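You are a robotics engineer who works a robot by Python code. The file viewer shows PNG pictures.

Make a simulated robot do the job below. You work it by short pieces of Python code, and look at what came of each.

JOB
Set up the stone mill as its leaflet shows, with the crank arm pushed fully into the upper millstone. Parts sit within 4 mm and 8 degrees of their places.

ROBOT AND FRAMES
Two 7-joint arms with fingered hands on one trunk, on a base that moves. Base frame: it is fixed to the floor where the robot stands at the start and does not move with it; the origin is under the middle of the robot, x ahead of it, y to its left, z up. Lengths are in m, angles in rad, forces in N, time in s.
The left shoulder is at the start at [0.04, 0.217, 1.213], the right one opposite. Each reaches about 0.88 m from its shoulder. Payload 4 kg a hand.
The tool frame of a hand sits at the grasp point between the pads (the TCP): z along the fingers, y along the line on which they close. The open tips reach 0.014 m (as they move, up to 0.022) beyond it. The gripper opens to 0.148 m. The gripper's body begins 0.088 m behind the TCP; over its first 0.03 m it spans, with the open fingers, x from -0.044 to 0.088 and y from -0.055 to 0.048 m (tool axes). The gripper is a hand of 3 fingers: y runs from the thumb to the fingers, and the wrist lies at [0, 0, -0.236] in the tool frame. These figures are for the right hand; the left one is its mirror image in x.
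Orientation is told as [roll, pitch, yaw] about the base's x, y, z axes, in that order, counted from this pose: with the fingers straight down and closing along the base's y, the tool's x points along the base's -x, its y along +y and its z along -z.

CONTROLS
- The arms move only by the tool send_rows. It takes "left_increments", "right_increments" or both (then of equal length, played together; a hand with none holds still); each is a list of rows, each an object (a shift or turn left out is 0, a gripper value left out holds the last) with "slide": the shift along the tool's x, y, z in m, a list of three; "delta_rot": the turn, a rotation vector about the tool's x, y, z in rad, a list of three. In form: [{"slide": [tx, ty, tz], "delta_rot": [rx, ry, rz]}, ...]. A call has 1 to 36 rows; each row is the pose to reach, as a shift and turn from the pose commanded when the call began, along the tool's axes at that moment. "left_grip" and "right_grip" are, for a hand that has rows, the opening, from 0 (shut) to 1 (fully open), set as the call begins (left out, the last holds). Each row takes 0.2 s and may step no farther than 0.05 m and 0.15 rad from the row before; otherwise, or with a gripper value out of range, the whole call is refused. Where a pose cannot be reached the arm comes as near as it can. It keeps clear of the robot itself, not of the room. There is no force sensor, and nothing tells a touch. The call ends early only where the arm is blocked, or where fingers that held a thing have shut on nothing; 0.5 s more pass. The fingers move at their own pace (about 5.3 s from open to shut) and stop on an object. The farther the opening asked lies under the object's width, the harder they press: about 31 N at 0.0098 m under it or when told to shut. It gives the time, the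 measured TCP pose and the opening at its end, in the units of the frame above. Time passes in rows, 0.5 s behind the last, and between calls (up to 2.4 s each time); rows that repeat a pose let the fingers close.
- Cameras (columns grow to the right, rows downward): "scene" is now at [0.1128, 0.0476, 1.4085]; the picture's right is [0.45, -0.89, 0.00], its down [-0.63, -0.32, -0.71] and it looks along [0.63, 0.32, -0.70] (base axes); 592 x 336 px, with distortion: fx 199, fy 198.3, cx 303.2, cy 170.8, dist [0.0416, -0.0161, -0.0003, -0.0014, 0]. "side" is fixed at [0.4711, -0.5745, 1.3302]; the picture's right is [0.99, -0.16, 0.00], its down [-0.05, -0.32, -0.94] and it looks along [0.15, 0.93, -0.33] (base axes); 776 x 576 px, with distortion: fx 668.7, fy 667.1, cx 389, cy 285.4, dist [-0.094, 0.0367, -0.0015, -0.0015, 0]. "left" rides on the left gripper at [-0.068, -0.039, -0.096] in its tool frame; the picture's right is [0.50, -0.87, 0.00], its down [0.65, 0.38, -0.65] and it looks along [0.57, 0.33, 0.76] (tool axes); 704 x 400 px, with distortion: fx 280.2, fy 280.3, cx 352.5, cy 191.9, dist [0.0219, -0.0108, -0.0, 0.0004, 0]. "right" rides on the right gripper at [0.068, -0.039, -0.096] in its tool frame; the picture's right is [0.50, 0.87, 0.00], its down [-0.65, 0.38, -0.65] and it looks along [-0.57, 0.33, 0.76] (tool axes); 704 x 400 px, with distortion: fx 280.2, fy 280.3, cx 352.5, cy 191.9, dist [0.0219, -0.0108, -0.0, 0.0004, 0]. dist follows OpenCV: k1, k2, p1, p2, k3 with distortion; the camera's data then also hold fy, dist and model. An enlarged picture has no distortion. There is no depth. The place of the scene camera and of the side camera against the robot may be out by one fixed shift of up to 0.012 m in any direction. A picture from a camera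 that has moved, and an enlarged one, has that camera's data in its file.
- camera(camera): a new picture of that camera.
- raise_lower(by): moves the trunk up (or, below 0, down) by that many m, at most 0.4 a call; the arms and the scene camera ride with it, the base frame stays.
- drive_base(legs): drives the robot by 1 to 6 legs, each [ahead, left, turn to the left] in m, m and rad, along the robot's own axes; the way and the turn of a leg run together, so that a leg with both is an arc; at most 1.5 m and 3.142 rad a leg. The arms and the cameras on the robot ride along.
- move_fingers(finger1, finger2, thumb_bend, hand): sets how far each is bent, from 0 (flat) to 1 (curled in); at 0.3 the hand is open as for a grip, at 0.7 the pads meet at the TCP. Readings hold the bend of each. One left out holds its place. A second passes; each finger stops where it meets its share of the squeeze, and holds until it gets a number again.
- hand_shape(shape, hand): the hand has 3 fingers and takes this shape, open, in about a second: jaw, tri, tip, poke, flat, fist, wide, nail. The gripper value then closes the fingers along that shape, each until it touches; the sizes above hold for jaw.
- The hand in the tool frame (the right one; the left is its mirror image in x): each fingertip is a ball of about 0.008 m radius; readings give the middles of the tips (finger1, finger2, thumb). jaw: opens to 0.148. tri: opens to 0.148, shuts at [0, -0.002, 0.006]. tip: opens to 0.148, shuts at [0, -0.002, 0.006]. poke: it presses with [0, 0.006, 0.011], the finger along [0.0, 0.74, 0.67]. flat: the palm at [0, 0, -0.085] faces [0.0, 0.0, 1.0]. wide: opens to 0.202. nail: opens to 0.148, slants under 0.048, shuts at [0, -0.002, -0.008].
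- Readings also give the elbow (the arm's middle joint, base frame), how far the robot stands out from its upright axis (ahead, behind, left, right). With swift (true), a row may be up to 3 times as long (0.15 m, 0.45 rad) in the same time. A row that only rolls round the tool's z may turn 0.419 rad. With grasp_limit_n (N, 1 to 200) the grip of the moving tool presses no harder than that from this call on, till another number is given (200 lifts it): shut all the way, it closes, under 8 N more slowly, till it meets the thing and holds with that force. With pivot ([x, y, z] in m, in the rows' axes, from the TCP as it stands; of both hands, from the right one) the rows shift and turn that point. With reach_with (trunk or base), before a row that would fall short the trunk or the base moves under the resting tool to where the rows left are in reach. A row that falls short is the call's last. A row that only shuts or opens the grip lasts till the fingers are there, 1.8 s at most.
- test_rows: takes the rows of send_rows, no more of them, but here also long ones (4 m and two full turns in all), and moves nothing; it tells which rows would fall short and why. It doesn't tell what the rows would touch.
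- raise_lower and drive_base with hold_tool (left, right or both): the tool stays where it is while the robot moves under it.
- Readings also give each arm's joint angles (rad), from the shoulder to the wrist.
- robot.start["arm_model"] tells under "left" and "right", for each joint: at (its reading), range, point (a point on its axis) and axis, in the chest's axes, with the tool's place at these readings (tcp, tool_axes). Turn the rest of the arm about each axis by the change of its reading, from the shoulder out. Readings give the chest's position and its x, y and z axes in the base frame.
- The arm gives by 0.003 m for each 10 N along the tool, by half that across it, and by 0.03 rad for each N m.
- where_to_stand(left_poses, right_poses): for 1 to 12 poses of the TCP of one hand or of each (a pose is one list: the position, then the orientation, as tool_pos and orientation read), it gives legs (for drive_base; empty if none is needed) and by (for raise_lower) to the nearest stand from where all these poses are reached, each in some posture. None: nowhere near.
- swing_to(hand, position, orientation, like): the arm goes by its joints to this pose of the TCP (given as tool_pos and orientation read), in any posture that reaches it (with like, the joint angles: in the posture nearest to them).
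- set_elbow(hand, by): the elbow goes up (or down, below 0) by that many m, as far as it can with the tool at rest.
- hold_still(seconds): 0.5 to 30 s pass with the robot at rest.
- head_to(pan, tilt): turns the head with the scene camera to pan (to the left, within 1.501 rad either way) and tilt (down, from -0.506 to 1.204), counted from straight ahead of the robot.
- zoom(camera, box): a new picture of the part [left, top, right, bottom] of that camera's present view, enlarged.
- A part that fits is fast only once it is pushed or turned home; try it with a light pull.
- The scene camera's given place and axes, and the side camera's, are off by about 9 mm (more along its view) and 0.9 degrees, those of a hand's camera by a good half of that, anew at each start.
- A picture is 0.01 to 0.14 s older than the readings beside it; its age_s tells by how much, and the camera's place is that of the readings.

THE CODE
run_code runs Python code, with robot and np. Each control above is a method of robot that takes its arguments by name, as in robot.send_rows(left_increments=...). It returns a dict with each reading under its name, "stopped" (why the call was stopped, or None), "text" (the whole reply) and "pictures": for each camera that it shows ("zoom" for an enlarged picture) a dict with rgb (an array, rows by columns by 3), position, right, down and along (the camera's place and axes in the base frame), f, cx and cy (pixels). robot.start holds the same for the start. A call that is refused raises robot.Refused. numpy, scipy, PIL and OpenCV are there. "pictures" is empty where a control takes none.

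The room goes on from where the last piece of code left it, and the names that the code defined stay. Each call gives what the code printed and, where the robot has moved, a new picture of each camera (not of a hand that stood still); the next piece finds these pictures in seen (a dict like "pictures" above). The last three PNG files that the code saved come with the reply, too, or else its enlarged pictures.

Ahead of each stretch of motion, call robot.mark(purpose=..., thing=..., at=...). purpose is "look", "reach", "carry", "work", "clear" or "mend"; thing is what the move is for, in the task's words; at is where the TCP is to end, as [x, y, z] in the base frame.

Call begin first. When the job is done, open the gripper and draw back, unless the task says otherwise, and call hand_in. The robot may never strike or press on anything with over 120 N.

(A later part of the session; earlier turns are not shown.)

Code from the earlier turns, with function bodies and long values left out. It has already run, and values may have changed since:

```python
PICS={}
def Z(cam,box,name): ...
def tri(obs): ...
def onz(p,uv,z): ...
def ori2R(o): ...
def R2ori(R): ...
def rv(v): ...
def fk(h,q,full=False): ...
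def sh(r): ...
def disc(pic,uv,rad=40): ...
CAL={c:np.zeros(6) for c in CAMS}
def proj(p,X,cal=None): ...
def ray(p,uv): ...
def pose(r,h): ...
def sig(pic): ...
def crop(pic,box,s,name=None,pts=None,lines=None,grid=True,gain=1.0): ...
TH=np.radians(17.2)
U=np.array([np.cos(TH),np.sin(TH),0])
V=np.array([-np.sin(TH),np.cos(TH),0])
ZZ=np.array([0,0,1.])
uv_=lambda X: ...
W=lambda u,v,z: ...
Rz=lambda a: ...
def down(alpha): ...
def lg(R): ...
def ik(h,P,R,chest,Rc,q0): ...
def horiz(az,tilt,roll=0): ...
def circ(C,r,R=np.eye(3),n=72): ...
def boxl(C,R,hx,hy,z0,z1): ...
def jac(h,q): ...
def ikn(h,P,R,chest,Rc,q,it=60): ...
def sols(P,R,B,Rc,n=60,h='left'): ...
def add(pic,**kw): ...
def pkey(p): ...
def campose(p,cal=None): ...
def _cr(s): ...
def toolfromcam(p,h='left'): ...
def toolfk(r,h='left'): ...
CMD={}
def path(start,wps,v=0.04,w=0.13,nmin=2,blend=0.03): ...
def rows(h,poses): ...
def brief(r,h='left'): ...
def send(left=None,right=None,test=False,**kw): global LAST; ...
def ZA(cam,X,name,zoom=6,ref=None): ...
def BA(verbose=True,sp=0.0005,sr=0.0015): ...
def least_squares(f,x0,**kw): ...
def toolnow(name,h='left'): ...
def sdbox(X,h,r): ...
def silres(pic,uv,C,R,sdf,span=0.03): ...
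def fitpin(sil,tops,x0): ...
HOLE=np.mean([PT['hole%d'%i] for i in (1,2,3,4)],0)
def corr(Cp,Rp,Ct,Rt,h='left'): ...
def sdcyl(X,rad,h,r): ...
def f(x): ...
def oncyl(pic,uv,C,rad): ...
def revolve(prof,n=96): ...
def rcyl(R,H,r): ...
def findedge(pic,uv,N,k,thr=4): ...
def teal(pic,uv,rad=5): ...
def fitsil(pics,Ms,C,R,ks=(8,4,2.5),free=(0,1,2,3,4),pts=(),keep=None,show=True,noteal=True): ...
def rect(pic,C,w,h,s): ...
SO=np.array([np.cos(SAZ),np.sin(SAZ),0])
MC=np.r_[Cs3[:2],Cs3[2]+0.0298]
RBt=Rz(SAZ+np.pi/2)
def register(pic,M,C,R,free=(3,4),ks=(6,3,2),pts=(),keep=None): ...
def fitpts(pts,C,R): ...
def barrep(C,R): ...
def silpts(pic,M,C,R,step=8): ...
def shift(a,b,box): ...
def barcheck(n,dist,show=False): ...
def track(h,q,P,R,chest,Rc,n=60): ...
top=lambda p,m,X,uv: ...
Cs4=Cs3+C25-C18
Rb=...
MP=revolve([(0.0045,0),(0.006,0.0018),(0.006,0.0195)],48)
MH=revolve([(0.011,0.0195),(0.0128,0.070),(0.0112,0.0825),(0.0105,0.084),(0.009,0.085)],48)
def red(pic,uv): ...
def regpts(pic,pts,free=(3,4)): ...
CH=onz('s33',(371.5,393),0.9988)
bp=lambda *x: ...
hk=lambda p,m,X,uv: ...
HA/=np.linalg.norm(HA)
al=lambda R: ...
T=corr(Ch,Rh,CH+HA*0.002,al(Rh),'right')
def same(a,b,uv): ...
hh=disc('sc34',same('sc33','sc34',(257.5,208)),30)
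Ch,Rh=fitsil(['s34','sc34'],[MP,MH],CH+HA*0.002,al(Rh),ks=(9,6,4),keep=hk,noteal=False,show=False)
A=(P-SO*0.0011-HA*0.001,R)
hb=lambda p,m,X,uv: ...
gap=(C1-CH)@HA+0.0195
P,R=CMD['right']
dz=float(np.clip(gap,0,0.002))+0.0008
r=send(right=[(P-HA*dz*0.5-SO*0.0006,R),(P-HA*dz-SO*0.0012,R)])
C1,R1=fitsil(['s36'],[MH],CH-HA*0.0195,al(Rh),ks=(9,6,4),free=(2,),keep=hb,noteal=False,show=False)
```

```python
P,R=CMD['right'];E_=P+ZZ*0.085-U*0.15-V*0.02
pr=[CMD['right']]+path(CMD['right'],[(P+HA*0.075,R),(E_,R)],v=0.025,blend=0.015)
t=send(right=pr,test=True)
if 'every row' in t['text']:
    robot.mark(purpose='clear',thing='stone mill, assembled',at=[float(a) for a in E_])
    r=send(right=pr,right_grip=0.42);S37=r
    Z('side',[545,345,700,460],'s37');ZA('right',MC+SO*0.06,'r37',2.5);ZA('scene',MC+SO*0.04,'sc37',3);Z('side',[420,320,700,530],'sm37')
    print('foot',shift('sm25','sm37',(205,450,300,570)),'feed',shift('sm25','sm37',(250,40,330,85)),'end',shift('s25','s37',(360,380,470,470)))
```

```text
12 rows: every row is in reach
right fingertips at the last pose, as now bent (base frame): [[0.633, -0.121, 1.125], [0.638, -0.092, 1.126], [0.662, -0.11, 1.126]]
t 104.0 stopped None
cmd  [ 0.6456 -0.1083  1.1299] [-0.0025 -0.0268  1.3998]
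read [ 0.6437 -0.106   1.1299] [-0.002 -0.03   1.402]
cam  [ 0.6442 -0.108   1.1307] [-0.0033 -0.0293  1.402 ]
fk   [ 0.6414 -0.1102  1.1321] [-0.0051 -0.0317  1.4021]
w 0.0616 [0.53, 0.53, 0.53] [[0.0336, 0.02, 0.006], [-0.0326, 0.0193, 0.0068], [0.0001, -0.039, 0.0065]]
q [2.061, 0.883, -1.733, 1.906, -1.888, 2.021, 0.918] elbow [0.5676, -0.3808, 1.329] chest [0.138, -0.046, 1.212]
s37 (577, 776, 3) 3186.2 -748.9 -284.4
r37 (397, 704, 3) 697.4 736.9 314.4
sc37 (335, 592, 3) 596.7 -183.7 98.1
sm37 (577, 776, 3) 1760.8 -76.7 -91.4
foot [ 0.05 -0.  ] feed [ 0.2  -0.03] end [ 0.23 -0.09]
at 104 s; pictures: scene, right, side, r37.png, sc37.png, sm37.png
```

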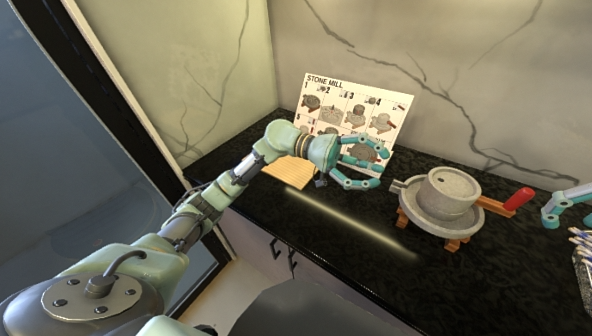

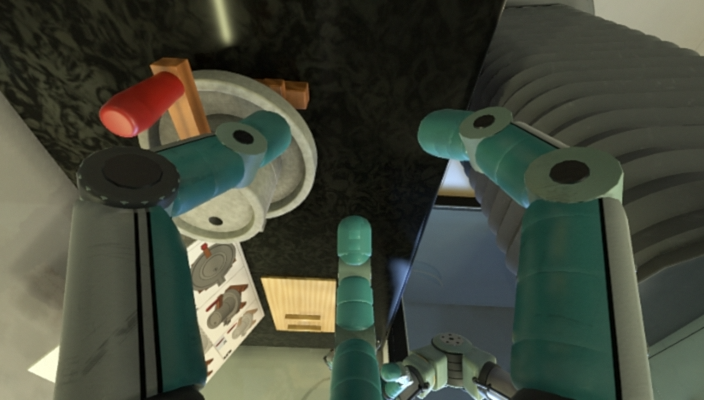

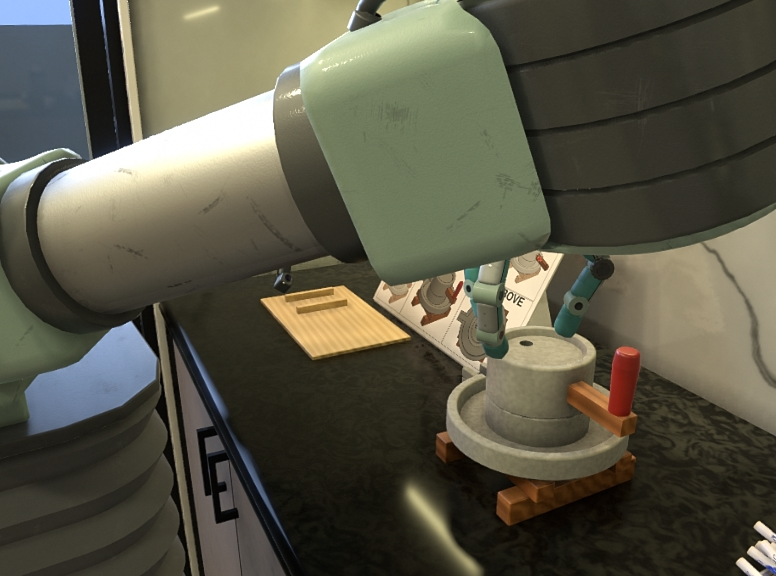

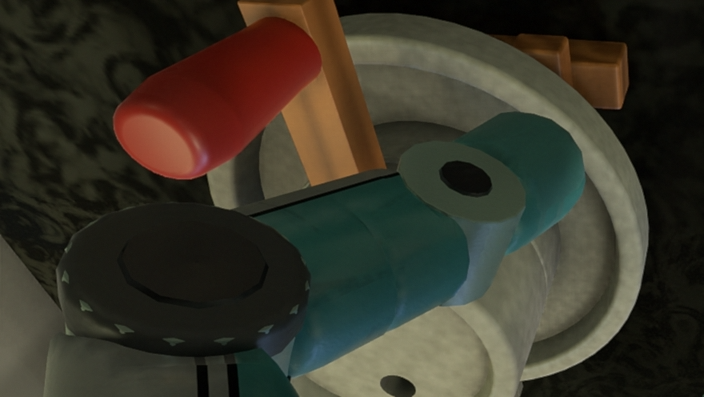

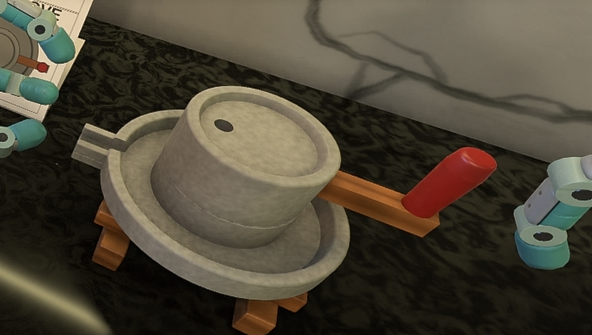

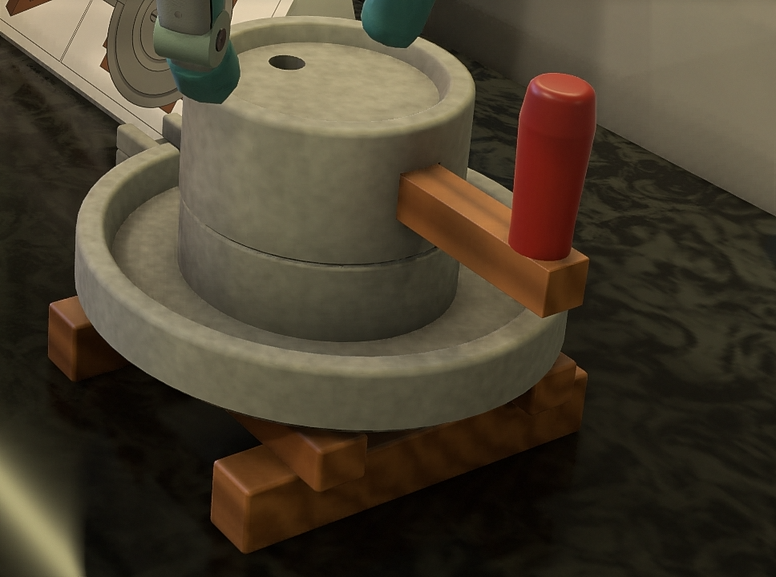

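```python
n=Rb[:,0];p0=bp(-.01,0,0)
def onp(pic,uv):
    o,d=ray(pic,uv);return o+d*((p0-o)@n)/(d@n)
print('arm sticks out',np.linalg.norm(onp('s37',(115.5,197))-onp('s37',(385,374))),np.linalg.norm(onp('s37',(108,277))-onp('s37',(372,457))),'leaflet',0.1372-np.sqrt(.06**2-.01**2))
C1,R1=fitsil(['sm37','r37'],[MH],CH-HA*0.0195,al(Rh),ks=(9,6,4),keep=lambda p,m,X,uv:red(p,uv),show=False)
nd=np.array([np.cos(TH-np.pi/2),np.sin(TH-np.pi/2),0]);nom=HOLE+nd*0.123+ZZ*0.04
print('handle shoulder off',C1+R1[:,2]*0.0195-nom,'tilt',np.degrees(np.arccos(R1[2,2])))
print('stone off',Cs4-HOLE,'crank azimuth error',np.degrees(np.arctan2(*(CH-Cs4)[1::-1])-(TH-np.pi/2)))
PICS['37_side']=dict(robot.camera(camera='side')['pictures']['side'],cam='side')
print('mill base',shift('0_side','37_side',(490,485,545,530)),'board',shift('0_side','37_side',(270,335,335,365)))
```

```text
arm sticks out 0.07863986291789589 0.0779833701400423 leaflet 0.07803920216900383
fit [ 0.7812 -0.0459  0.981 ] axis [-0.01   -0.039   0.9992] n [59, 70] med 0.47 sd [0.0002 0.0003 0.0002 0.0031 0.0042]
handle shoulder off [-0.0018 -0.0009  0.001 ] tilt 2.3041018084598477
stone off [-0.0002  0.0025 -0.    ] crank azimuth error -0.3084101155230171
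mill base [-0.12 -0.05] board [-0.08 -0.15]
at 104 s; pictures: none, as the robot has not moved
```

Request:
hand_in()

```text
Handed in.
```

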